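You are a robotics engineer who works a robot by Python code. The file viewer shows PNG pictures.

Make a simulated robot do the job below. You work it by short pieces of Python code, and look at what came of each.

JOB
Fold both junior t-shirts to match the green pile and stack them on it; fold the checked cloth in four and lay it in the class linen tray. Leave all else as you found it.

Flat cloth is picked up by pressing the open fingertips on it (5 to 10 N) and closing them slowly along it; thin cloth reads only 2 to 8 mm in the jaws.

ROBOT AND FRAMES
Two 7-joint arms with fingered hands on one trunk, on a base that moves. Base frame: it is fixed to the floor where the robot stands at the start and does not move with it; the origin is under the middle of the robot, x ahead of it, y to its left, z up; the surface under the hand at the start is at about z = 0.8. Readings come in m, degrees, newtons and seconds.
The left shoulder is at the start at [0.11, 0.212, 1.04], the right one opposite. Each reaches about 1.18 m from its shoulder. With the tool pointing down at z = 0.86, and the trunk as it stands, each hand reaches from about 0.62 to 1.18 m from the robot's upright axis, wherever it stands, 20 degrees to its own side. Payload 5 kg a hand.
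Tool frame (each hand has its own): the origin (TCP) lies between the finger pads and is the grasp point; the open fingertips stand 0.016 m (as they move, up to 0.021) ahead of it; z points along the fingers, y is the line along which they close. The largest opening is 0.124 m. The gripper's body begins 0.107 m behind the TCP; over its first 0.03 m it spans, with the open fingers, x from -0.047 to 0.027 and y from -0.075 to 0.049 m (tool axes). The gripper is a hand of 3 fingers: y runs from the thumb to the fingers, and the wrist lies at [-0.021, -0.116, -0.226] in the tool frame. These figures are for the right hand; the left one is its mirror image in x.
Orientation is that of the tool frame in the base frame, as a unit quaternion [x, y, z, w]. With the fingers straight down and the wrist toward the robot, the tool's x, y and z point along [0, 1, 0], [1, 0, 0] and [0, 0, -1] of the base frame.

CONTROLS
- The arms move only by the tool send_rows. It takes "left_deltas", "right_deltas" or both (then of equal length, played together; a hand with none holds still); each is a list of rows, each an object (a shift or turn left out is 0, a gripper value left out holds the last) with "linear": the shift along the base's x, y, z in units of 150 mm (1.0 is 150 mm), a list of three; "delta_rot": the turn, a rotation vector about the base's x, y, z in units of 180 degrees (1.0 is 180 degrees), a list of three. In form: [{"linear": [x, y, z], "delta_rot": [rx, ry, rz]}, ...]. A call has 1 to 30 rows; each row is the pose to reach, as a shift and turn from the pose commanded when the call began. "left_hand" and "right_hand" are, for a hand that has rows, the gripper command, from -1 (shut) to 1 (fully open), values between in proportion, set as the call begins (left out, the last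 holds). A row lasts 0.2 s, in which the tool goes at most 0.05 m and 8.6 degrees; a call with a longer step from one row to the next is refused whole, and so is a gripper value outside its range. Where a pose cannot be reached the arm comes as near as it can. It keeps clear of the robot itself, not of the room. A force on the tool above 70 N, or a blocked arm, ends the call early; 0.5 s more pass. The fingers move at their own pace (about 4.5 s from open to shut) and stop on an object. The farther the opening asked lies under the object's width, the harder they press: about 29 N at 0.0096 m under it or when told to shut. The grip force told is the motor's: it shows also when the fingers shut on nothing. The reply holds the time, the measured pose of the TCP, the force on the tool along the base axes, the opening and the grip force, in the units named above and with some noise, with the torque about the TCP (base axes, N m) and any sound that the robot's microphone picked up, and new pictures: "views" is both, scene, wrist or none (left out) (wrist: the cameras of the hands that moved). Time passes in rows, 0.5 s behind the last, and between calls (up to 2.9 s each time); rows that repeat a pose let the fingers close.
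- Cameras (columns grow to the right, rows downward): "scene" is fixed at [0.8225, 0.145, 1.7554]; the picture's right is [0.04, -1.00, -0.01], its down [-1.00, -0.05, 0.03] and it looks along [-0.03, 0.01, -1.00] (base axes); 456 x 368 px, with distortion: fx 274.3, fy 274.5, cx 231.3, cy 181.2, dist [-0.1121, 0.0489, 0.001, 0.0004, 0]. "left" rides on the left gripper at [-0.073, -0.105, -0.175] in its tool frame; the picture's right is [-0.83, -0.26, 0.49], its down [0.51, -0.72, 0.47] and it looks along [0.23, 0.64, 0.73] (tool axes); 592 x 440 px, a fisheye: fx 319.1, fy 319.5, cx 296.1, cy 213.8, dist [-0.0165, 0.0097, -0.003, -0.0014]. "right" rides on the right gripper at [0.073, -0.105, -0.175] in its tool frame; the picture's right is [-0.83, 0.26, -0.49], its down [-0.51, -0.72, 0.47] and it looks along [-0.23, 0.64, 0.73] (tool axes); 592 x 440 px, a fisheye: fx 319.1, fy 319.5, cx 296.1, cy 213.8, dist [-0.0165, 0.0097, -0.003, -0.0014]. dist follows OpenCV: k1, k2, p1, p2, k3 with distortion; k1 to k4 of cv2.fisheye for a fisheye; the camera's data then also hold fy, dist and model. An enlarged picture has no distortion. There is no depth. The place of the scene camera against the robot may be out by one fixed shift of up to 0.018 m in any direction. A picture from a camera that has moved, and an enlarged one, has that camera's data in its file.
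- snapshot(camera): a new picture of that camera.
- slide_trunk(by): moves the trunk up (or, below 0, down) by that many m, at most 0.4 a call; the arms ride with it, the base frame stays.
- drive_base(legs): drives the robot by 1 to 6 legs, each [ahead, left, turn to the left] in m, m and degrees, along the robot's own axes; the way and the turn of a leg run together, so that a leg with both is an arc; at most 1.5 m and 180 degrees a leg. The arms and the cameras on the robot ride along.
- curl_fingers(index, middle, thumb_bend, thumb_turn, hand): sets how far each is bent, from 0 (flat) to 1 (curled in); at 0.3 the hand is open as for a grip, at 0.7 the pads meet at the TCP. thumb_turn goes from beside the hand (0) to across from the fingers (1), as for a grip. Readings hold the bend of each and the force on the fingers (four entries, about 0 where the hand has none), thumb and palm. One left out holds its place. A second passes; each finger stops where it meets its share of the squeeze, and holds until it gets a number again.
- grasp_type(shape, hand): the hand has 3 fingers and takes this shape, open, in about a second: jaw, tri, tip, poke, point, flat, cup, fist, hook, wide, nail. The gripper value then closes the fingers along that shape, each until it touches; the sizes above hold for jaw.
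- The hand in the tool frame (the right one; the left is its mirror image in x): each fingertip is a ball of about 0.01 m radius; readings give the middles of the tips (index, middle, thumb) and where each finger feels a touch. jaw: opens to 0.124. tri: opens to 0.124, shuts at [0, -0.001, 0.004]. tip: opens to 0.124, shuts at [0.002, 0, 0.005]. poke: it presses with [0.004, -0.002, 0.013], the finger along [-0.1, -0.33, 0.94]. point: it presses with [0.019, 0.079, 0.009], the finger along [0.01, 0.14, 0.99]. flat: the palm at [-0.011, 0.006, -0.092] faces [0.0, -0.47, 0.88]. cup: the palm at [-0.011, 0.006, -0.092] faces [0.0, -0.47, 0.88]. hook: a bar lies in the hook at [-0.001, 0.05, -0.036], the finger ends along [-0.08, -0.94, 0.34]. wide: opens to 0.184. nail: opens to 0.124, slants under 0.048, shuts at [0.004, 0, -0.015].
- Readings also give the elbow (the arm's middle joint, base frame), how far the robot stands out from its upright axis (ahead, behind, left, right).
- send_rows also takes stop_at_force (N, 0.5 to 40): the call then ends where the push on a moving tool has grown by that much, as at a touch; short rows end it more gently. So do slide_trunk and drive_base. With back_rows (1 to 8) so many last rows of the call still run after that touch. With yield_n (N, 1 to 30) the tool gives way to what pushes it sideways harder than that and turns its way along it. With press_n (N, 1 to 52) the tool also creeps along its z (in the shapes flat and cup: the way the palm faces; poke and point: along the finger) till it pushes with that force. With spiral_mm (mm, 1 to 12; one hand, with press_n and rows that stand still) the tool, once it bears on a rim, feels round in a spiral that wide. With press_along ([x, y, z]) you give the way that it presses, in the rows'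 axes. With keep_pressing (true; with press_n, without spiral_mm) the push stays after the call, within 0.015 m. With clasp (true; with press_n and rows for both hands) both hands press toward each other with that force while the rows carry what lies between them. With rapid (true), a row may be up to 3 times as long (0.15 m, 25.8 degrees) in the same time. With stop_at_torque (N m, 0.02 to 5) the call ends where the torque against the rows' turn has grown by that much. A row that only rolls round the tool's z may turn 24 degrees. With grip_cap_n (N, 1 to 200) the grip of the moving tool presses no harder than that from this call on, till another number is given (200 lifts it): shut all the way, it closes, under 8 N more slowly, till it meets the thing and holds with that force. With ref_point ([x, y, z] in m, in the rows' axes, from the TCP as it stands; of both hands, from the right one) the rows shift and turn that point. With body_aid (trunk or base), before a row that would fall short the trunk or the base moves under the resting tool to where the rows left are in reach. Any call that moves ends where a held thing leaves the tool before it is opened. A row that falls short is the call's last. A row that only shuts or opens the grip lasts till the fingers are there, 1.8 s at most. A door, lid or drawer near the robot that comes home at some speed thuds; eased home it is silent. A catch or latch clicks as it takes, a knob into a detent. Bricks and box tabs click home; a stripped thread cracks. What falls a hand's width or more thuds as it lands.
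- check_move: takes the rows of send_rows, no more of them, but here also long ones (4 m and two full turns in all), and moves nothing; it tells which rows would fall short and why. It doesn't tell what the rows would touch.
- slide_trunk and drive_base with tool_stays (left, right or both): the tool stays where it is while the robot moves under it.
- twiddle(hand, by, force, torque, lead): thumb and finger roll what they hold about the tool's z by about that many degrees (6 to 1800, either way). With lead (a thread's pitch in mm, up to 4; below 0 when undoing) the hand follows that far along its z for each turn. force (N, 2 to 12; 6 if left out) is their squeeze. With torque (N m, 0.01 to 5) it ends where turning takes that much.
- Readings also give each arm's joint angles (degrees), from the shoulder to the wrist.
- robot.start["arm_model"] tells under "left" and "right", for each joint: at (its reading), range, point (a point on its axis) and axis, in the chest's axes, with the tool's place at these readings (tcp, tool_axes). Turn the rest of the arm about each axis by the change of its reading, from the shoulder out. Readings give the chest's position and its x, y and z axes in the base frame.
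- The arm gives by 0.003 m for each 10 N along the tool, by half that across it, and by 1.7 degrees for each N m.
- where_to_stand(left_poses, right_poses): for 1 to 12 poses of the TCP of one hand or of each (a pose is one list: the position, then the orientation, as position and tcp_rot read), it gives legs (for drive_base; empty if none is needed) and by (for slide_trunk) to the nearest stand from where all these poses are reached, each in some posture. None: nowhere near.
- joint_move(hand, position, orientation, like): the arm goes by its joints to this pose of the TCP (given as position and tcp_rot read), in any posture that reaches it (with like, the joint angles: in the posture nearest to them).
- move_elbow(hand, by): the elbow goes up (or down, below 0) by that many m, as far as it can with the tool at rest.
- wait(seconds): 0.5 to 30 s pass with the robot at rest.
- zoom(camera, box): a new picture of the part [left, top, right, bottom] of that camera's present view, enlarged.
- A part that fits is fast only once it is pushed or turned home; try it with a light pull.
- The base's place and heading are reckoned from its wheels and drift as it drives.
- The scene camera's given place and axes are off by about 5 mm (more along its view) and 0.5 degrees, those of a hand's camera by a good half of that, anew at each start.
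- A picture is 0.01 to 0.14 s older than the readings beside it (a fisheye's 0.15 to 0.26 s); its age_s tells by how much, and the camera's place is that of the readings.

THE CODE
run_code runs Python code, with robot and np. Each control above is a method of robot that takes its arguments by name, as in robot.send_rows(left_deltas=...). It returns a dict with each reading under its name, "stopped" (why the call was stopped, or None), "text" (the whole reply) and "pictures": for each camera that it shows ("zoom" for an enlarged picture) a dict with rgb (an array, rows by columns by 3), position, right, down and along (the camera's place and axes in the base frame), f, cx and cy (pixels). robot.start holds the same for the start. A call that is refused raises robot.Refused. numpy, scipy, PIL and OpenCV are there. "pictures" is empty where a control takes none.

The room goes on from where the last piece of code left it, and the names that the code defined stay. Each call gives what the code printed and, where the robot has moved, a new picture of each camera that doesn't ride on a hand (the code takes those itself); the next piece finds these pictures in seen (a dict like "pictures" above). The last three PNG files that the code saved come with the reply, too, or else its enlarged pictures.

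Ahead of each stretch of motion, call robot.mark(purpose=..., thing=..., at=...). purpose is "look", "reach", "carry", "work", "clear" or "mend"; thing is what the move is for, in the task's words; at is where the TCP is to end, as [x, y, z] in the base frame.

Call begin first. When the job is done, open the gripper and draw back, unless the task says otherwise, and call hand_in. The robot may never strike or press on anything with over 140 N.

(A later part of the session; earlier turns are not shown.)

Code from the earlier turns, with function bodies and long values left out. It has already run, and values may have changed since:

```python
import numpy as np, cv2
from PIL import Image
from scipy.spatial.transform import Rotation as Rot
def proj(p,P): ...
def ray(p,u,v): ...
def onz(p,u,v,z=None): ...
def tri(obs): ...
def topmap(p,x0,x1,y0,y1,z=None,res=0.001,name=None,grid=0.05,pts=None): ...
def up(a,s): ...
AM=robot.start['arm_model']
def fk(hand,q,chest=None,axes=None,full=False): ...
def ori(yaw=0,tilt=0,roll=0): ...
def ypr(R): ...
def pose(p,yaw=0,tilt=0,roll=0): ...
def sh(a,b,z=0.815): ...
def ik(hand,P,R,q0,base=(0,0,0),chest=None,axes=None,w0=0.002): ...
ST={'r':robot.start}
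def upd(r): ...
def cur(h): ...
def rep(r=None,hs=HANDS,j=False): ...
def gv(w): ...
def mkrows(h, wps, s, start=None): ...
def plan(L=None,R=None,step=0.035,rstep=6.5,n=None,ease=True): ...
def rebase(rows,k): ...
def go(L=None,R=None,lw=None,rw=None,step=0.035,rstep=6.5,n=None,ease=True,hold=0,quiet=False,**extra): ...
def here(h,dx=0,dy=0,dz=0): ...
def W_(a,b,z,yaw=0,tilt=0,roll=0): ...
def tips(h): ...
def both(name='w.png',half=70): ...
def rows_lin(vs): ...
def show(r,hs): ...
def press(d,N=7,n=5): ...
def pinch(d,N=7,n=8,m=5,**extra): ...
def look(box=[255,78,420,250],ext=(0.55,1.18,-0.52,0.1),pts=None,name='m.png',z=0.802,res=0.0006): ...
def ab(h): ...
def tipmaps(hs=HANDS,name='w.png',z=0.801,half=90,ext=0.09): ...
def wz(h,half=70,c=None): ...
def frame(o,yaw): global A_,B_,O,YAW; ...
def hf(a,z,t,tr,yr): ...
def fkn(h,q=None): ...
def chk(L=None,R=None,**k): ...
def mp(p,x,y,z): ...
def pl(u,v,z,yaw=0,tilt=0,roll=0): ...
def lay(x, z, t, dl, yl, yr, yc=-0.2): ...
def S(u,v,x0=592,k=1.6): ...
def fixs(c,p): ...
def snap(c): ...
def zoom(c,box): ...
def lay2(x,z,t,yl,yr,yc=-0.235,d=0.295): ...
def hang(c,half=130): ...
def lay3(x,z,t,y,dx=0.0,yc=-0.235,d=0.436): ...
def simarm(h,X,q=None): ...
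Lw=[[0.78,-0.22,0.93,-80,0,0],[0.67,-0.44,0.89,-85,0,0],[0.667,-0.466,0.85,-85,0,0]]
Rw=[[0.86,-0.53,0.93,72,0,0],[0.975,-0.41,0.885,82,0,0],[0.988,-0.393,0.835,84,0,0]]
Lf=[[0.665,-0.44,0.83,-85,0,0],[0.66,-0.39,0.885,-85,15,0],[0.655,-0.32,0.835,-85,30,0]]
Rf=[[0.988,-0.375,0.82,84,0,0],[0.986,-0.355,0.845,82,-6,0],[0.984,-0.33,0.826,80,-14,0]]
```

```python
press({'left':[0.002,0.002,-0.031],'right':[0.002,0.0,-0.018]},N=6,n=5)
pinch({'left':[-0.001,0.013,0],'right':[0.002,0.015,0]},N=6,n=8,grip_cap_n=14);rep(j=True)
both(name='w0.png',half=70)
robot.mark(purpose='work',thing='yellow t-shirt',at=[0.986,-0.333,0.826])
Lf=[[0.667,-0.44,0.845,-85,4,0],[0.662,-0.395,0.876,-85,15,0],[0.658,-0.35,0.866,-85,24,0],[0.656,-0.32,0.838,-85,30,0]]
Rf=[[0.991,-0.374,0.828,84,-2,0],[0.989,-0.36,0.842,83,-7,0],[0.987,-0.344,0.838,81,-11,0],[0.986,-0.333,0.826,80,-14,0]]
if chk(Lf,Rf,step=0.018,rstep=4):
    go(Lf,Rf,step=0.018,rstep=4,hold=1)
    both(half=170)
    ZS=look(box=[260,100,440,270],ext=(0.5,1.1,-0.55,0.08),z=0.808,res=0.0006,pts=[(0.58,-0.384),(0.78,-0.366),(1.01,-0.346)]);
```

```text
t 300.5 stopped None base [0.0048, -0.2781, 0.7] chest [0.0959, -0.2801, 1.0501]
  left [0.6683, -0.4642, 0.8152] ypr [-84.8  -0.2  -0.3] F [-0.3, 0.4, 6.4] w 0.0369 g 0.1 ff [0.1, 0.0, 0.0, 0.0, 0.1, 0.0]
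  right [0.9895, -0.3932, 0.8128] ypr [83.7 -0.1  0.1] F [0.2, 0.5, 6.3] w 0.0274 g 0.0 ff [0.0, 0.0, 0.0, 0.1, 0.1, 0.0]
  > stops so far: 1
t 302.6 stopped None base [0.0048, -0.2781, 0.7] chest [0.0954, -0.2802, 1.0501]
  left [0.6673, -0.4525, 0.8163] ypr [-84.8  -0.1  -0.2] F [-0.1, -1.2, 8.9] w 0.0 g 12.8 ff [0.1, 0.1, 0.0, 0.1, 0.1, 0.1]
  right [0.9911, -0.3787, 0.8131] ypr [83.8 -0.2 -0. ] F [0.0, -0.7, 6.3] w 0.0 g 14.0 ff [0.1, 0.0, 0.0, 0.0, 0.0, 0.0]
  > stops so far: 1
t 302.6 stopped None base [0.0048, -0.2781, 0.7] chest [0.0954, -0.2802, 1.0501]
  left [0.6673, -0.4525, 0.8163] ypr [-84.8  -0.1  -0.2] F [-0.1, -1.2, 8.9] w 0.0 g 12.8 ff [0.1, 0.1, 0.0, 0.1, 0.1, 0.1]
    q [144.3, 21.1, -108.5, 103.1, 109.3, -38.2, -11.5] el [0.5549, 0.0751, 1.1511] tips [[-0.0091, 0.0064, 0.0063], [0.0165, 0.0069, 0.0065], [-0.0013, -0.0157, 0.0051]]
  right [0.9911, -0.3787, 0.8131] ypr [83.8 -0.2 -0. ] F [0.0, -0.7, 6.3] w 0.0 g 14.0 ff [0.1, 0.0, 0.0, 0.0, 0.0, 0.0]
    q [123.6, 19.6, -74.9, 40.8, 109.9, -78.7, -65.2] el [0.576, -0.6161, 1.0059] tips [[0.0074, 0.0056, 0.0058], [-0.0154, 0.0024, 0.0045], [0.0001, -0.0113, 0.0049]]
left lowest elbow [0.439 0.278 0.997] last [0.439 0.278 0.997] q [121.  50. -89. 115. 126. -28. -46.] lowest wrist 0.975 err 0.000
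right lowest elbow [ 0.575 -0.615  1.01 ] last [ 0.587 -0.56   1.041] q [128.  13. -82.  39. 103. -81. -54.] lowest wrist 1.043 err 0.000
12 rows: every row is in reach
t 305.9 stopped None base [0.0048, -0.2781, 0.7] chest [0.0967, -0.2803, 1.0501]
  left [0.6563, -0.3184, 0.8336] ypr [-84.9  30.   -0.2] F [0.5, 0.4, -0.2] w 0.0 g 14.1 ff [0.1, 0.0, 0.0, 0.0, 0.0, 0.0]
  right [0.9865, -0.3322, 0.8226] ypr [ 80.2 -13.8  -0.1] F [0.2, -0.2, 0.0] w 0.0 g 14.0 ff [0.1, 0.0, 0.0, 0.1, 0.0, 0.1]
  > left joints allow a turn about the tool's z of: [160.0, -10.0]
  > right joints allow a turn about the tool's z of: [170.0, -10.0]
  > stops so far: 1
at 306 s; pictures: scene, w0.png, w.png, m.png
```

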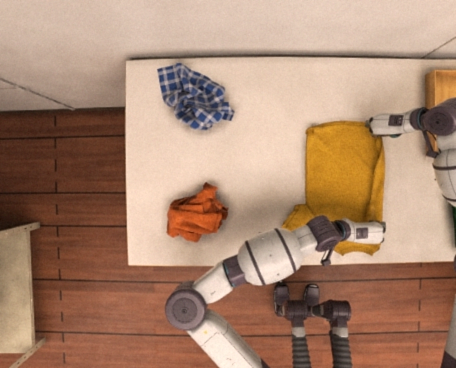

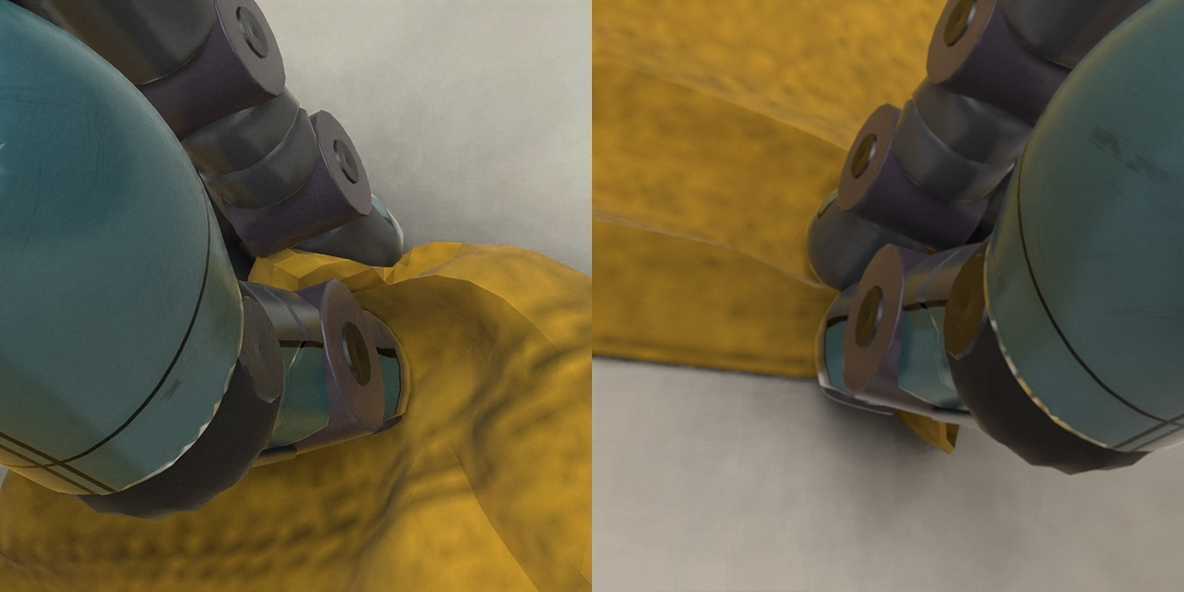

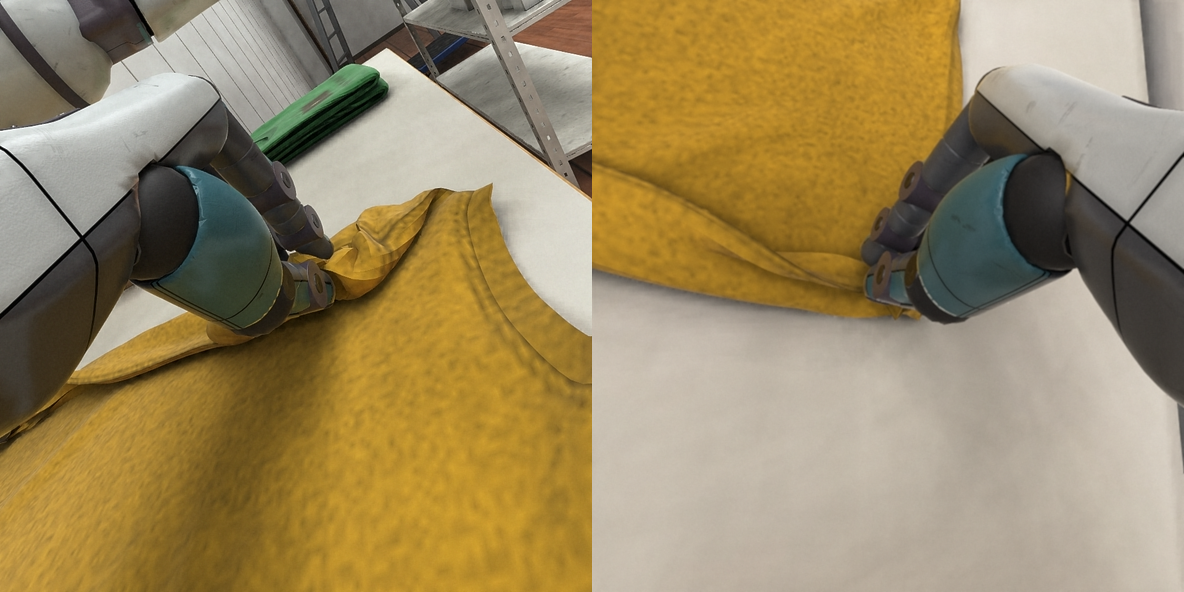

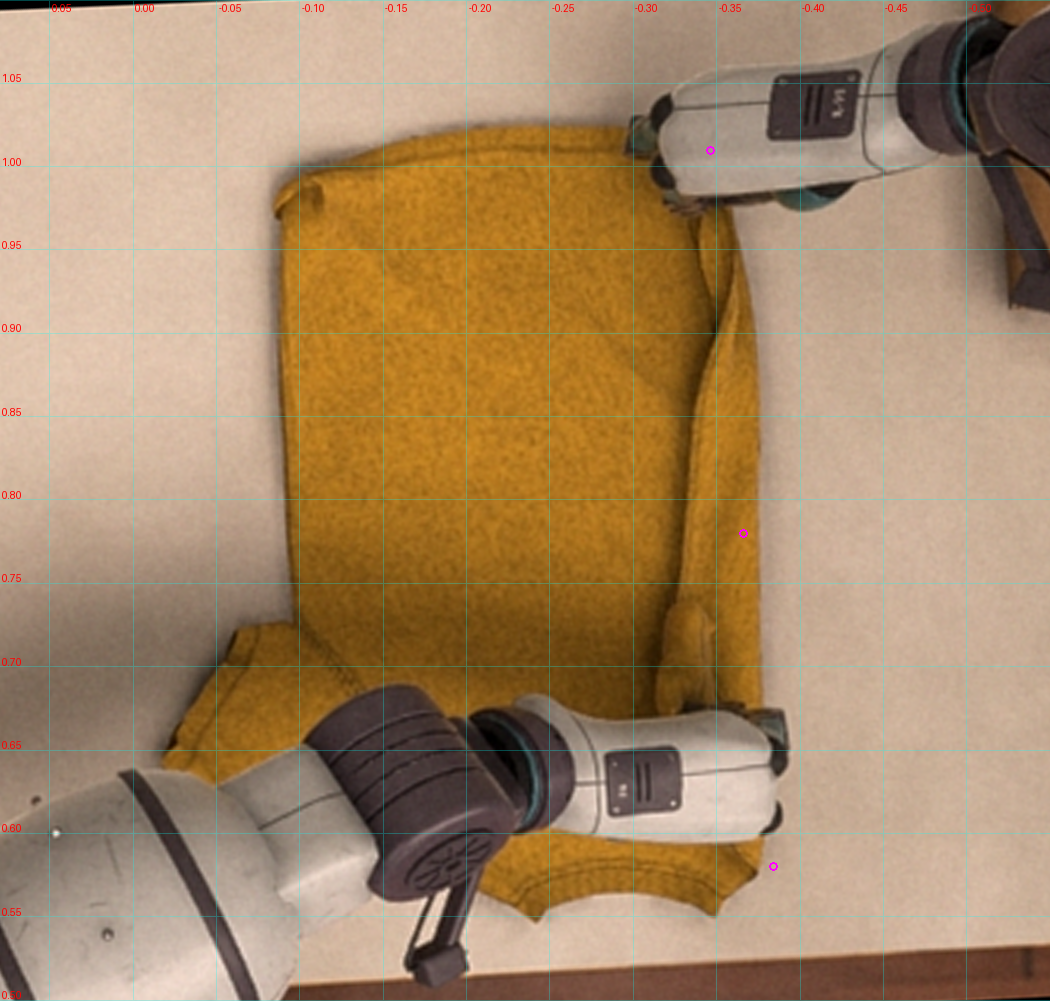

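```python
go([here('left',0,0.002,0.002)],[here('right',0,0.009,0.003)],n=2,quiet=True)
robot.mark(purpose='clear',thing='yellow t-shirt',at=[0.98,-0.25,0.87])
go([[0.656,-0.312,0.844,-85,24,0]],[[0.986,-0.316,0.828,80,-12,0]],lw=0.034,rw=0.03,n=3,hold=2,quiet=True)
Lw=[[0.655,-0.275,0.842,-85,8,0],[0.655,-0.245,0.846,-85,2,0],[0.68,-0.19,0.90,-85,0,0],[0.80,-0.03,0.92,-85,0,0]]
Rw=[[0.985,-0.285,0.826,80,-5,0],[0.984,-0.26,0.83,80,0,0],[0.96,-0.27,0.89,80,0,0],[0.84,-0.36,0.94,80,0,0]]
if chk(Lw,Rw,step=0.028):
    go(Lw,Rw,step=0.028,hold=1)
    both(half=200)
    ZS=look(box=[260,100,440,270],ext=(0.5,1.1,-0.55,0.08),z=0.808,res=0.0006,pts=[(0.58,-0.384),(0.78,-0.366),(1.01,-0.346)]);
```

```text
left lowest elbow [0.449 0.272 1.041] last [0.42  0.292 1.108] q [142.  53. -97.  85. 128. -72. -56.] lowest wrist 1.009 err 0.000
right lowest elbow [ 0.587 -0.568  1.012] last [ 0.517 -0.753  1.042] q [128.  37. -73.  83. 108. -76. -34.] lowest wrist 1.056 err 0.000
17 rows: every row is in reach
t 312.0 stopped None base [0.0048, -0.2781, 0.7] chest [0.0969, -0.2802, 1.0494]
  left [0.7999, -0.0309, 0.9194] ypr [-85.1   0.1   0.1] F [0.0, -0.1, -0.4] w 0.0357 g 0.0 ff [0.0, 0.0, 0.0, 0.0, 0.0, 0.0]
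  right [0.8408, -0.3602, 0.9407] ypr [80.   0.3  0.3] F [-0.1, 0.1, -0.3] w 0.0297 g 0.1 ff [0.1, 0.0, 0.0, 0.0, 0.0, 0.0]
  > left joints allow a turn about the tool's z of: [120.0, -230.0]
  > right joints allow a turn about the tool's z of: [220.0, -120.0]
  > stops so far: 1
at 312 s; pictures: scene, w.png, m.png
```

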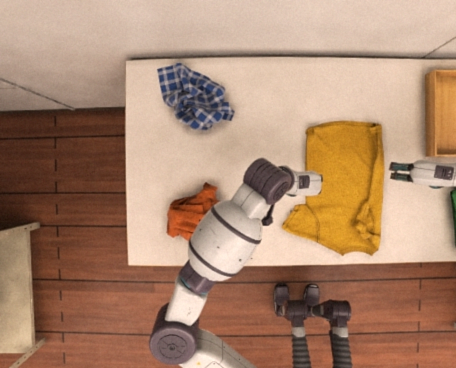

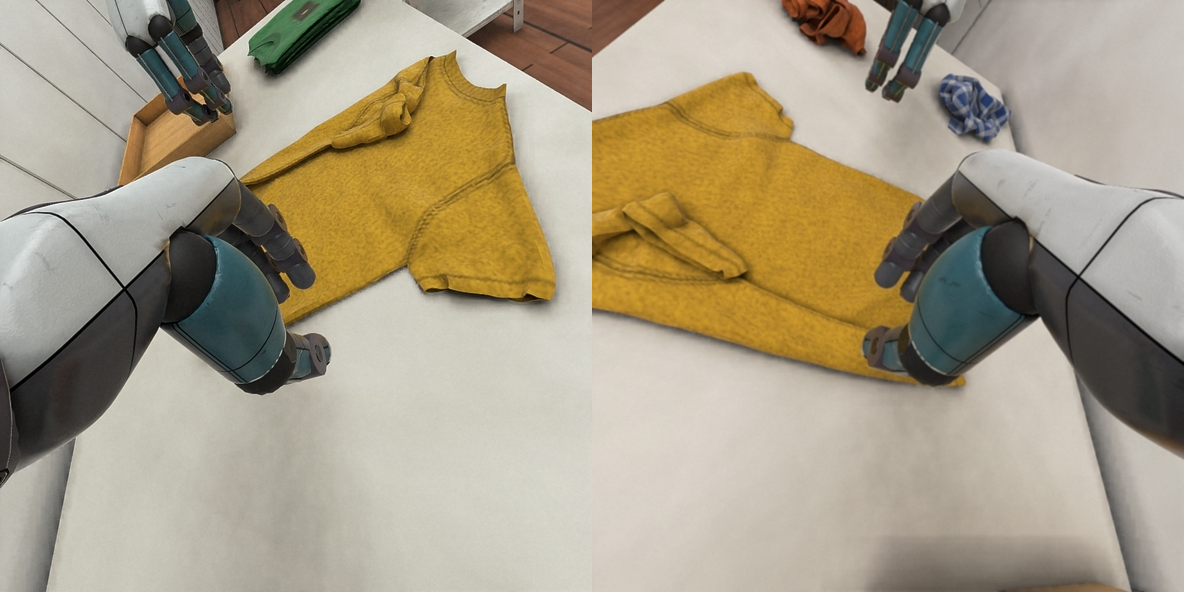

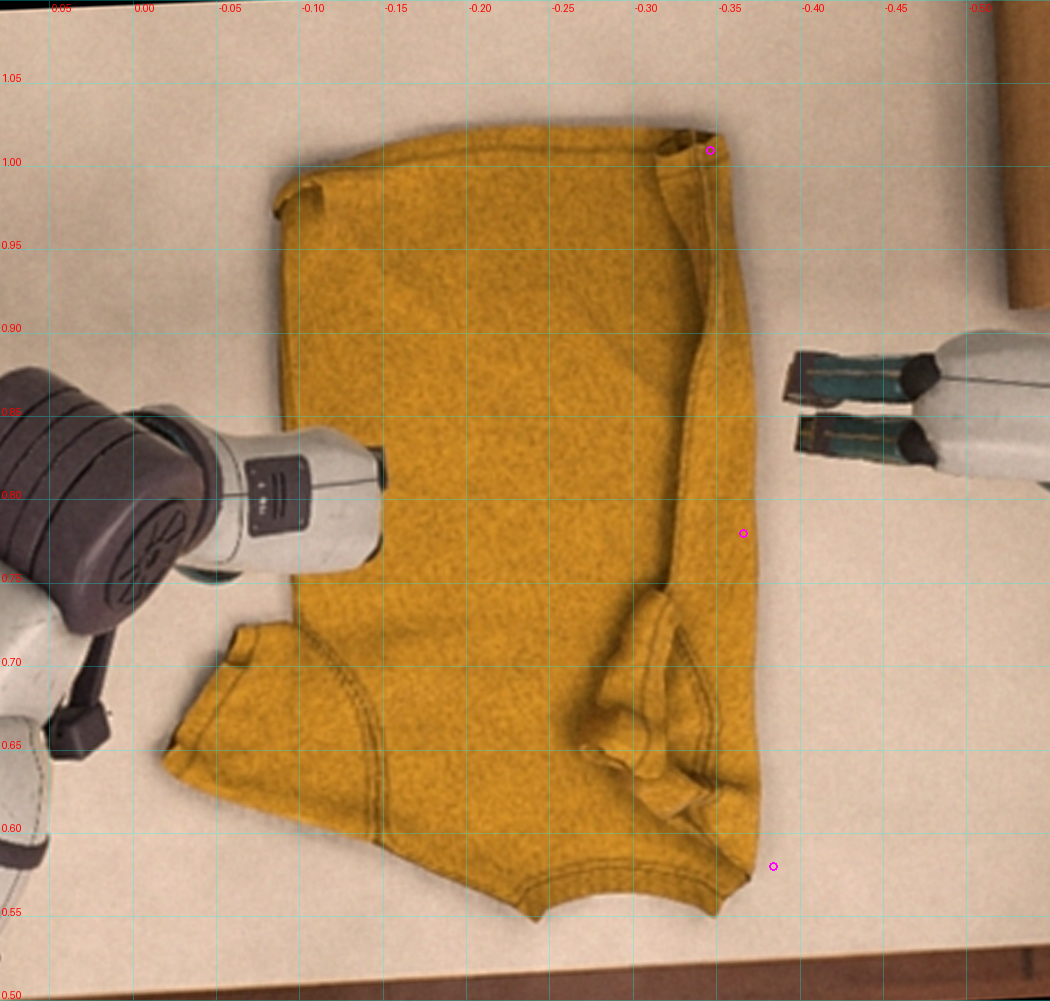

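```python
Rw=[[0.72,-0.355,0.90,86,0,0],[0.668,-0.349,0.865,88,0,0],[0.668,-0.349,0.83,88,0,0]]
Lw=[[0.88,-0.05,0.91,-85,0,0],[0.94,-0.075,0.89,-85,0,0],[0.95,-0.085,0.875,-85,0,0]]
if chk(Lw,Rw,step=0.03):
    robot.mark(purpose='work',thing='yellow t-shirt',at=[0.668,-0.30,0.82])
    go(Lw,Rw,rw=0.012,lw=0.03,step=0.03,quiet=True)
    press({'right':[0,0,-0.011]},N=4,n=4)
    n=18;rows=[{'linear':[0,0.05*i/n/0.15,0.004*i/n/0.15],'delta_rot':[4*i/n/180,0,0]} for i in range(1,n+1)]
    r=upd(robot.send_rows(right_deltas=rows,right_hand=gv(0.115)));show(r,['right'])
    a=wz('left',90,c=[0.67,-0.28,0.81]);b=wz('right',150)
    W=Image.new('RGB',(1184,592));W.paste(up(a['rgb'],1),(0,0));W.paste(up(b['rgb'],1),(592,0));W.save('w.png')
```

```text
left lowest elbow [0.535 0.152 1.083] last [0.535 0.152 1.083] q [135.  31. -96.  52. 130. -77. -68.] lowest wrist 1.100 err 0.000
right lowest elbow [ 0.447 -0.834  0.992] last [ 0.447 -0.834  0.992] q [119.  50. -76. 112. 104. -65. -29.] lowest wrist 1.056 err 0.000
10 rows: every row is in reach
t 315.6 stopped None base [0.0048, -0.2781, 0.7] chest [0.0965, -0.2802, 1.0498]
  right [0.6676, -0.3483, 0.8159] ypr [88.1  0.2 -0.3] F [0.1, -0.2, 4.2] w 0.0121 g 0.0 ff [0.0, 0.0, 0.0, 0.1, 0.0, 0.0]
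  > stops so far: 1
t 319.7 stopped None base [0.0048, -0.2781, 0.7] chest [0.0965, -0.2803, 1.0512]
  right [0.6677, -0.2985, 0.8182] ypr [87.9  3.8  0.1] F [0.1, -0.5, -0.1] w 0.1157 g 0.0 ff [0.1, 0.0, 0.1, 0.1, 0.0, 0.0]
  > stops so far: 1
at 320 s; pictures: scene, w.png
```

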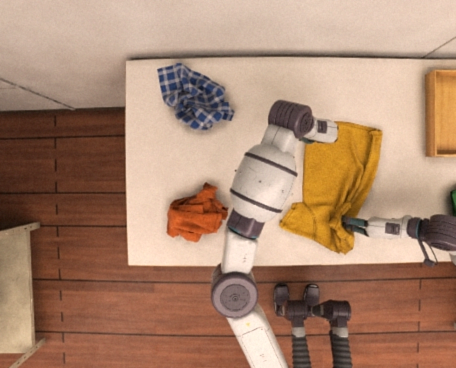

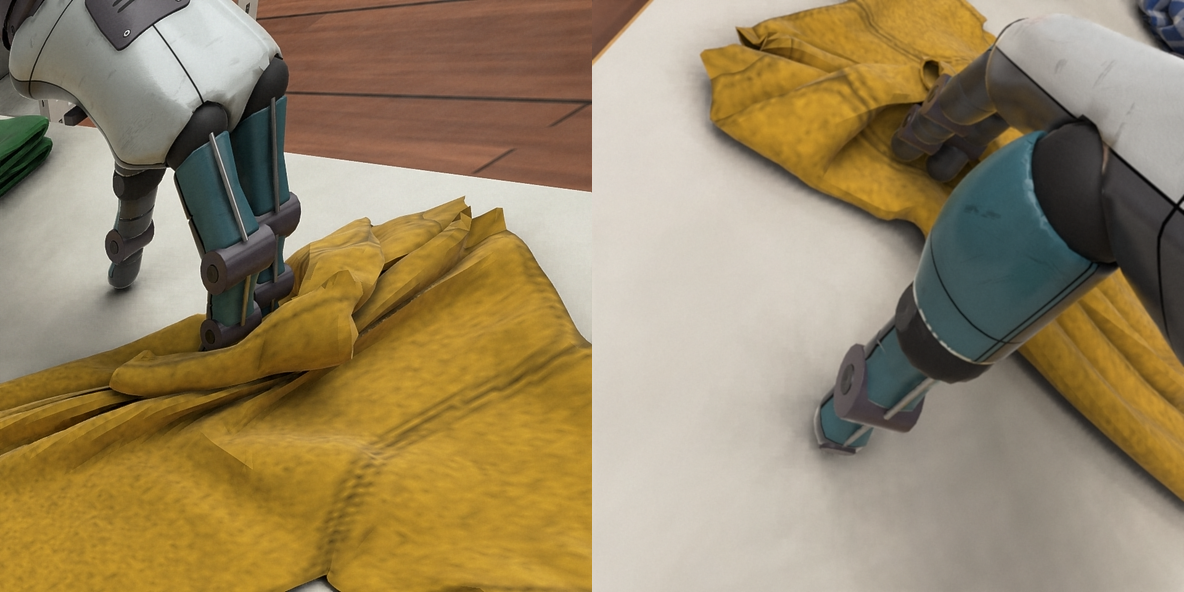

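```python
robot.mark(purpose='mend',thing='yellow t-shirt',at=[0.668,-0.39,0.816])
rows=[{'linear':[0,0,-0.002*i/0.15],'delta_rot':[-2.6*i/180,0,0]} for i in (1,2,2,2)]
r=upd(robot.send_rows(right_deltas=rows,press_n=4));show(r,['right'])
r=upd(robot.send_rows(right_deltas=rows_lin([[0,-0.0092*i,0] for i in range(1,11)]),press_n=4));show(r,['right'])
a=wz('left',110,c=[0.67,-0.28,0.81]);b=wz('right',170)
W=Image.new('RGB',(1184,592));W.paste(up(a['rgb'],1),(0,0));W.paste(up(b['rgb'],1),(592,0));W.save('w.png')
ZS=look(box=[260,100,440,270],ext=(0.5,1.1,-0.55,0.08),z=0.808,res=0.0006,pts=[(0.58,-0.374),(0.78,-0.374),(1.01,-0.355)]);
```

```text
t 320.9 stopped None base [0.0048, -0.2781, 0.7] chest [0.0961, -0.2803, 1.0512]
  right [0.6675, -0.2978, 0.816] ypr [88.1 -0.5 -0.5] F [-0.3, 0.0, 6.1] w 0.1146 g 0.0 ff [0.0, 0.1, 0.0, 0.0, 0.0, 0.1]
  > stops so far: 1
t 323.4 stopped None base [0.0048, -0.2781, 0.7] chest [0.0963, -0.2803, 1.0512]
  right [0.668, -0.3894, 0.817] ypr [88.1 -0.8 -0.5] F [0.1, 0.9, 3.1] w 0.1149 g 0.1 ff [0.0, 0.0, 0.1, 0.0, 0.0, 0.1]
  > stops so far: 1
at 324 s; pictures: scene, w.png, m.png
```

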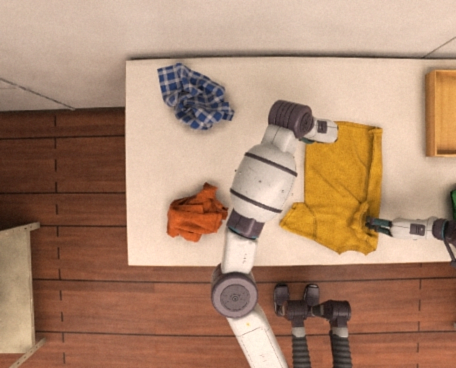

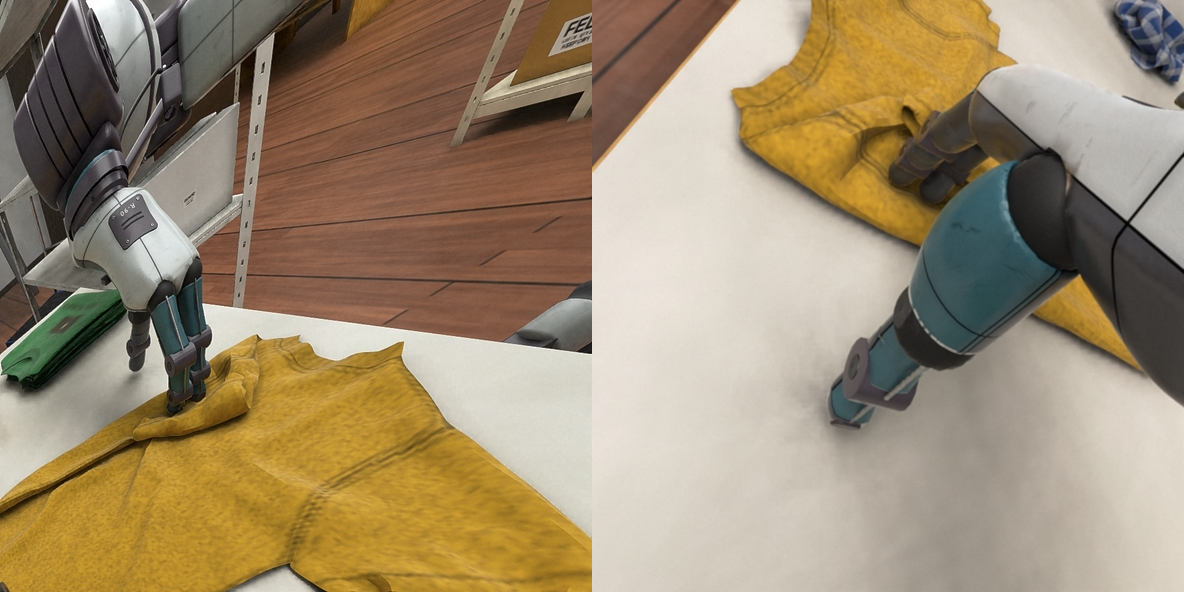

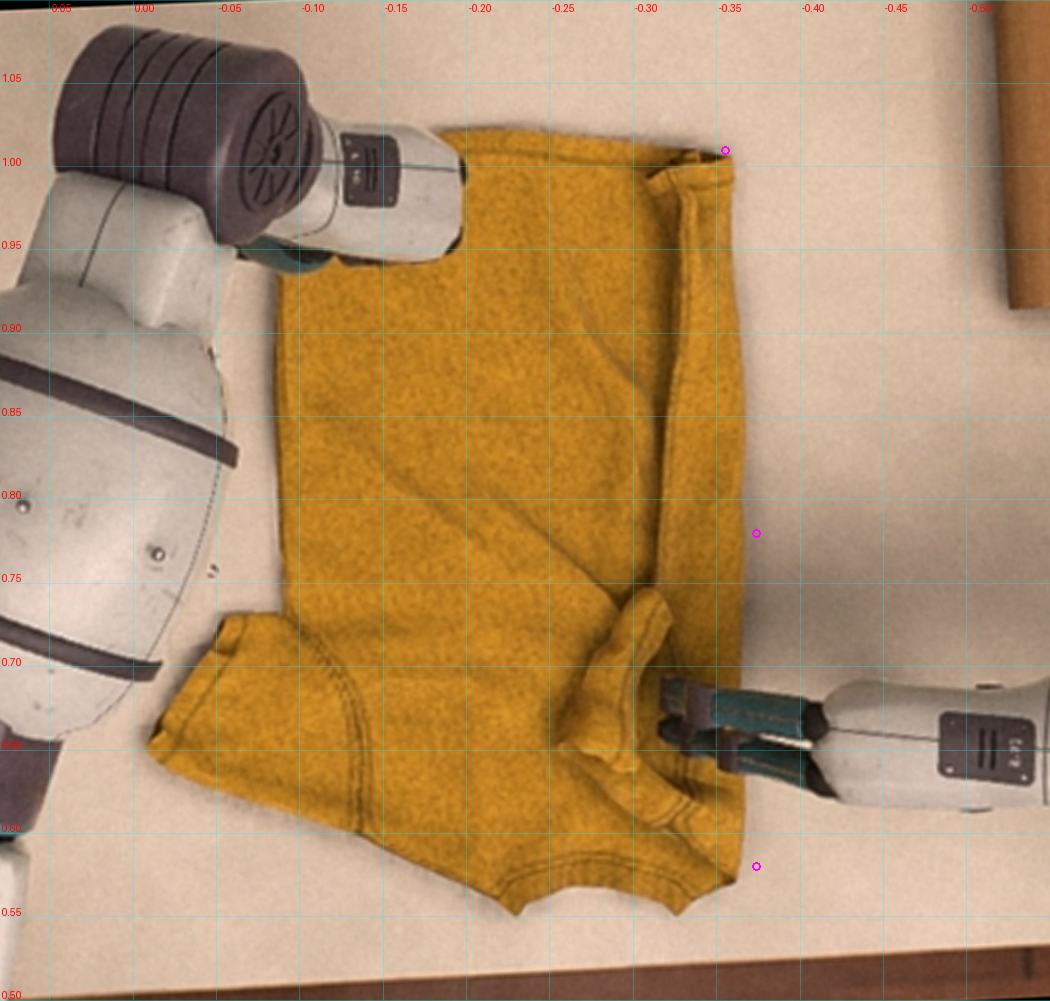

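```python
Rw=[[0.668,-0.39,0.88,88,0,0],[0.662,-0.2,0.90,88,0,0],[0.66,-0.045,0.875,88,0,0],[0.66,-0.038,0.835,88,0,0]]
Lw=[[0.95,-0.087,0.874,-86,0,0],[0.952,-0.095,0.866,-87,0,0],[0.953,-0.104,0.85,-88,0,0],[0.953,-0.106,0.838,-88,0,0]]
Rf=[[0.66,-0.085,0.865,88,4,0],[0.66,-0.17,0.92,88,15,0],[0.66,-0.245,0.895,88,24,0],[0.66,-0.284,0.85,88,30,0]]
Lf=[[0.953,-0.13,0.832,-88,-2,0],[0.953,-0.162,0.855,-86,-7,0],[0.953,-0.192,0.846,-84,-11,0],[0.953,-0.207,0.826,-82,-14,0]]
if chk(Lw+Lf,Rw+Rf):
    robot.mark(purpose='reach',thing='yellow t-shirt',at=[0.66,-0.038,0.814])
    go(Lw,Rw,rw=0.028,step=0.028,hold=3)
    tipmaps(z=0.803)
```

```text
left lowest elbow [0.546 0.131 1.064] last [0.571 0.053 1.094] q [ 136.   18. -103.   52.  121.  -72.  -54.] lowest wrist 1.061 err 0.000
right lowest elbow [ 0.41  -0.843  0.9  ] last [ 0.41  -0.843  0.9  ] q [100.  51. -61. 114. 117. -47. -43.] lowest wrist 0.987 err 0.000
26 rows: every row is in reach
at 324 s; pictures: scene
```

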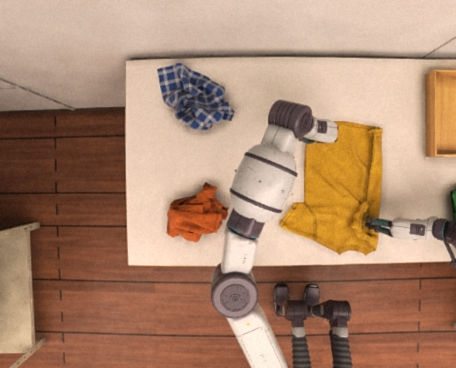

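```python
robot.mark(purpose='reach',thing='yellow t-shirt',at=[0.66,-0.038,0.814])
go(R=Rw[:1],rw=0.06,step=0.03,quiet=True)
r=upd(robot.move_elbow(hand='right',by=0.09))
if chk(Lw[1:]+Lf,Rw[1:]+Rf):
    go(Lw[1:],Rw[1:],rw=0.028,step=0.03,hold=1)
    tipmaps(z=0.803)
```

```text
left lowest elbow [0.546 0.132 1.063] last [0.571 0.053 1.094] q [ 137.   18. -103.   52.  121.  -72.  -54.] lowest wrist 1.061 err 0.000
right lowest elbow [ 0.417 -0.859  0.98 ] last [ 0.417 -0.859  0.98 ] q [117.  55. -82. 114. 130. -37. -53.] lowest wrist 0.987 err 0.000
24 rows: every row is in reach
t 330.2 stopped None base [0.0047, -0.2782, 0.7] chest [0.0968, -0.2802, 1.0506]
  left [0.9533, -0.106, 0.8384] ypr [-88.1  -0.2   0.1] F [0.4, -0.1, -0.1] w 0.0311 g 0.0 ff [0.1, 0.0, 0.0, 0.1, 0.0, 0.1]
  right [0.6604, -0.038, 0.835] ypr [88.1 -0.1 -0.3] F [0.1, -0.4, 0.3] w 0.0271 g 0.0 ff [0.0, 0.0, 0.1, 0.0, 0.0, 0.1]
  > left joints allow a turn about the tool's z of: [30.0, -200.0]
  > right joints allow a turn about the tool's z of: [100.0, -80.0]
  > stops so far: 1
at 330 s; pictures: scene, w.png
```

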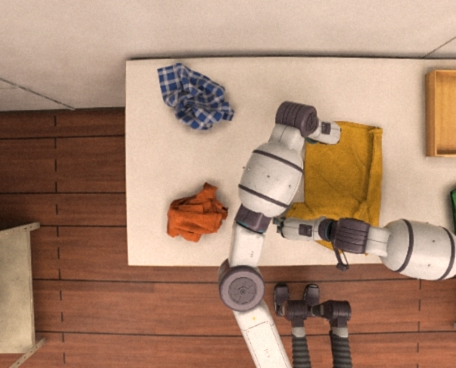

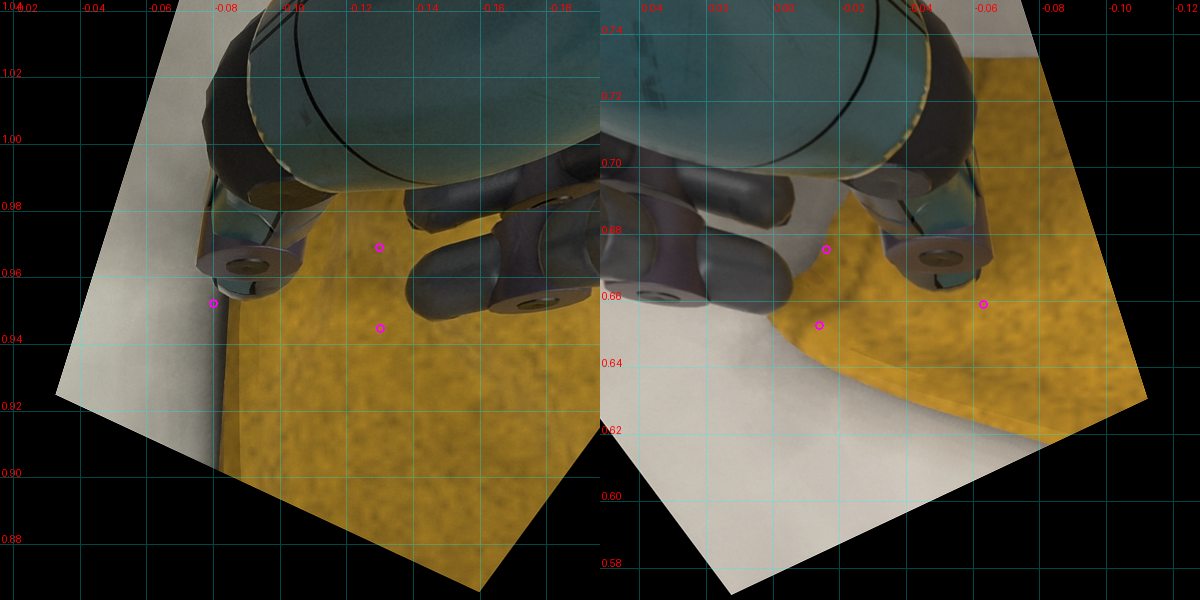

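```python
press({'left':[0.002,0.0,-0.02],'right':[-0.002,0.009,-0.018]},N=6,n=5)
pinch({'left':[0.0,-0.016,0],'right':[0.0,-0.012,0]},N=6,n=8,grip_cap_n=14);rep(j=True)
both(name='w0.png',half=70)
robot.mark(purpose='work',thing='yellow t-shirt',at=[0.658,-0.29,0.85])
Rf=[[0.658,-0.075,0.865,88,4,0],[0.658,-0.165,0.925,88,15,0],[0.658,-0.245,0.90,88,24,0],[0.658,-0.29,0.85,88,30,0]]
Lf=[[0.955,-0.13,0.832,-88,-2,0],[0.955,-0.162,0.856,-86,-7,0],[0.955,-0.192,0.847,-84,-11,0],[0.955,-0.207,0.827,-82,-14,0]]
if chk(Lf,Rf,step=0.02,rstep=4):
    go(Lf,Rf,step=0.02,rstep=4,hold=1)
    both(half=170)
    ZS=look(box=[260,100,440,270],ext=(0.5,1.1,-0.55,0.08),z=0.808,res=0.0006,pts=[(0.58,-0.178),(0.78,-0.176),(1.01,-0.172)]);
```

```text
t 331.7 stopped None base [0.0048, -0.2781, 0.7] chest [0.0958, -0.2806, 1.0508]
  left [0.9552, -0.1063, 0.8135] ypr [-88.1   0.2   0.2] F [0.3, -0.1, 6.2] w 0.03 g 0.0 ff [0.0, 0.0, 0.1, 0.0, 0.0, 0.0]
  right [0.658, -0.0291, 0.8146] ypr [87.9  0.  -0.5] F [1.2, -1.4, 6.0] w 0.0271 g 0.0 ff [0.0, 0.0, 0.1, 0.0, 0.0, 0.0]
  > stops so far: 1
t 333.8 stopped None base [0.0048, -0.2781, 0.7] chest [0.0959, -0.2805, 1.0507]
  left [0.9551, -0.1225, 0.8138] ypr [-88.1   0.    0.2] F [0.2, -0.4, 6.9] w 0.0 g 14.1 ff [0.0, 0.1, 0.0, 0.1, 0.0, 0.0]
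  right [0.658, -0.0403, 0.8151] ypr [88.1  0.2 -0.5] F [0.9, 0.2, 5.5] w 0.0 g 14.3 ff [0.0, 0.1, 0.0, 0.0, 0.0, 0.0]
  > stops so far: 1
t 333.8 stopped None base [0.0048, -0.2781, 0.7] chest [0.0959, -0.2805, 1.0507]
  left [0.9551, -0.1225, 0.8138] ypr [-88.1   0.    0.2] F [0.2, -0.4, 6.9] w 0.0 g 14.1 ff [0.0, 0.1, 0.0, 0.1, 0.0, 0.0]
    q [130.6, 27.7, -95.0, 50.1, 128.8, -74.2, -71.8] el [0.55, 0.126, 1.051] tips [[-0.0091, 0.0051, 0.0049], [0.0149, 0.0029, 0.0038], [-0.0017, -0.0135, 0.0042]]
  right [0.658, -0.0403, 0.8151] ypr [88.1  0.2 -0.5] F [0.9, 0.2, 5.5] w 0.0 g 14.3 ff [0.0, 0.1, 0.0, 0.0, 0.0, 0.0]
    q [139.5, 15.4, -102.8, 98.9, 104.3, -41.9, -9.0] el [0.5779, -0.5823, 1.12] tips [[0.0101, 0.0075, 0.0064], [-0.0164, 0.0046, 0.0054], [0.0, -0.0106, 0.0038]]
left lowest elbow [0.549 0.125 1.053] last [0.572 0.05  1.092] q [ 136.   18. -103.   51.  121.  -73.  -54.] lowest wrist 1.041 err 0.000
right lowest elbow [ 0.412 -0.862  0.978] last [ 0.412 -0.862  0.978] q [116.  55. -81. 114. 130. -38. -53.] lowest wrist 0.987 err 0.000
20 rows: every row is in reach
t 338.4 stopped None base [0.0048, -0.2781, 0.7] chest [0.0965, -0.2802, 1.0514]
  left [0.9559, -0.2065, 0.8236] ypr [-82.3 -13.7   0.1] F [0.3, -0.1, -0.1] w 0.0 g 13.8 ff [0.0, 0.0, 0.0, 0.0, 0.1, 0.1]
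  right [0.6583, -0.2902, 0.8466] ypr [87.8 29.5  0.2] F [-0.2, -0.6, 0.3] w 0.0 g 14.1 ff [0.0, 0.0, 0.0, 0.0, 0.0, 0.1]
  > left joints allow a turn about the tool's z of: [30.0, -190.0]
  > right joints allow a turn about the tool's z of: [20.0, -160.0]
  > stops so far: 1
at 339 s; pictures: scene, w0.png, w.png, m.png
```

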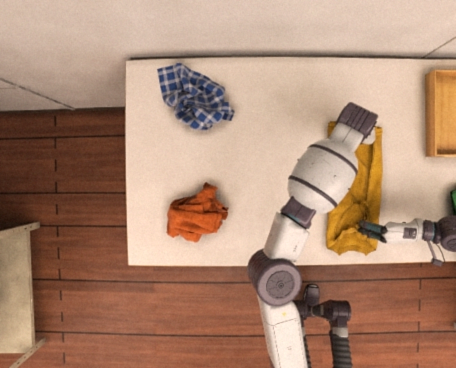

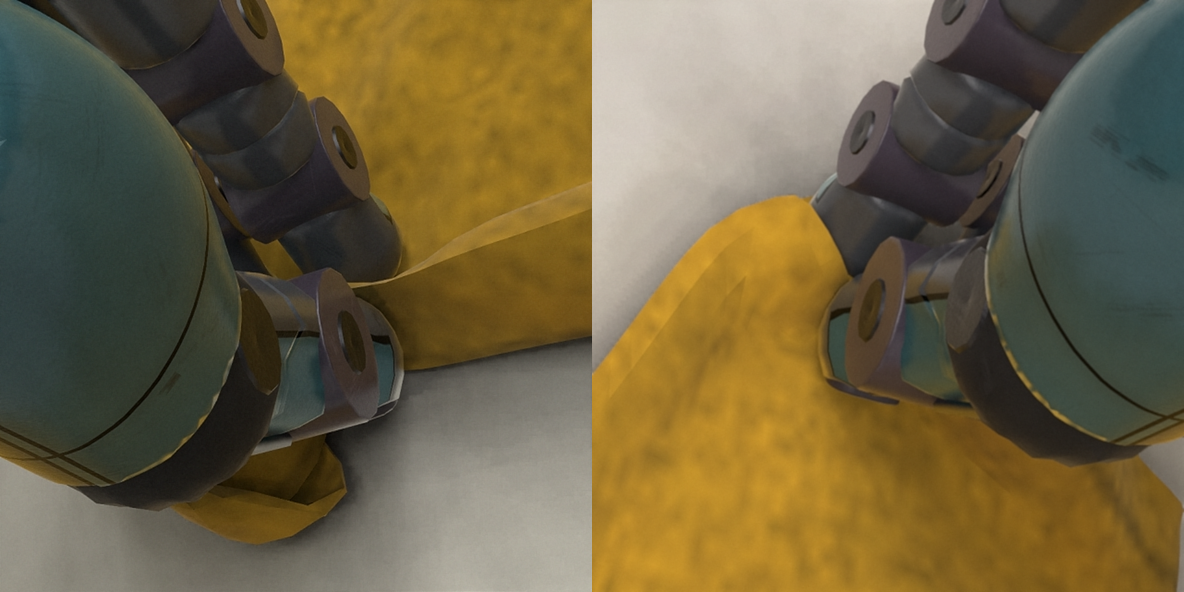

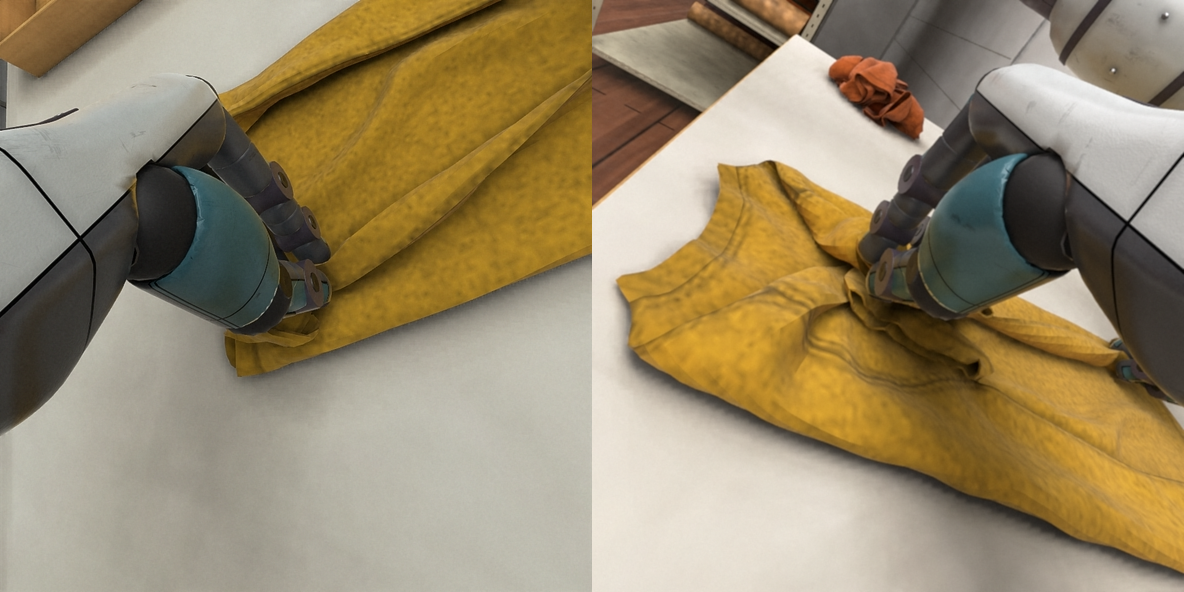

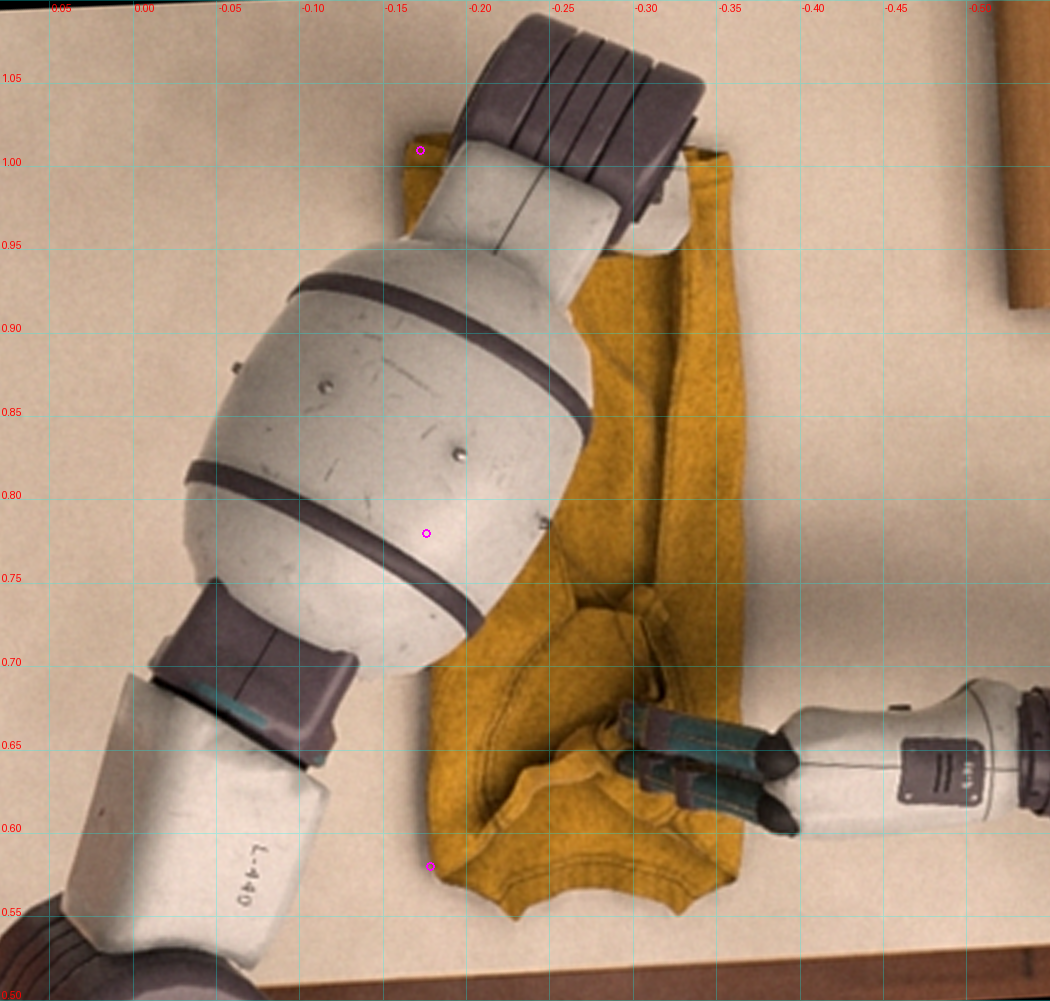

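```python
robot.mark(purpose='clear',thing='yellow t-shirt',at=[0.66,-0.34,0.9])
go([[0.955,-0.214,0.829,-82,-12,0]],[[0.658,-0.295,0.853,88,24,0]],lw=0.03,rw=0.03,n=3,hold=2,quiet=True)
Lw=[[0.955,-0.245,0.828,-82,-5,0],[0.953,-0.266,0.834,-82,0,0],[0.91,-0.24,0.90,-70,0,0],[0.70,-0.17,0.92,-35,0,0]]
Rw=[[0.658,-0.325,0.851,88,10,0],[0.658,-0.35,0.856,86,3,0],[0.65,-0.385,0.905,70,0,0],[0.62,-0.39,0.91,35,0,0]]
if chk(Lw,Rw,step=0.028):
    go(Lw,Rw,step=0.03,hold=1)
    both(half=200)
    ZS=look(box=[260,100,440,270],ext=(0.5,1.1,-0.55,0.08),z=0.808,res=0.0006);
```

```text
left lowest elbow [0.57  0.068 1.067] last [0.386 0.286 1.208] q [ 163.   51. -117.  121.   87.  -49.   37.] lowest wrist 1.060 err 0.000
right lowest elbow [ 0.424 -0.857  1.009] last [ 0.373 -0.885  1.128] q [149.  60. -99. 133.  79. -61.  44.] lowest wrist 1.016 err 0.000
18 rows: every row is in reach
t 344.1 stopped None base [0.0048, -0.2781, 0.7] chest [0.0969, -0.2801, 1.0494]
  left [0.7, -0.1699, 0.9205] ypr [-35.    0.2  -0.1] F [0.1, 0.0, -0.3] w 0.0322 g 0.1 ff [0.0, 0.0, 0.0, 0.0, 0.1, 0.0]
  right [0.6203, -0.3903, 0.911] ypr [35.2 -0.1 -0.3] F [0.3, -0.1, -0.2] w 0.0305 g 0.1 ff [0.0, 0.0, 0.1, 0.0, 0.1, 0.1]
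  > left joints allow a turn about the tool's z of: [200.0, -150.0]
  > right joints allow a turn about the tool's z of: [130.0, -210.0]
  > stops so far: 1
at 344 s; pictures: scene, w.png, m.png
```

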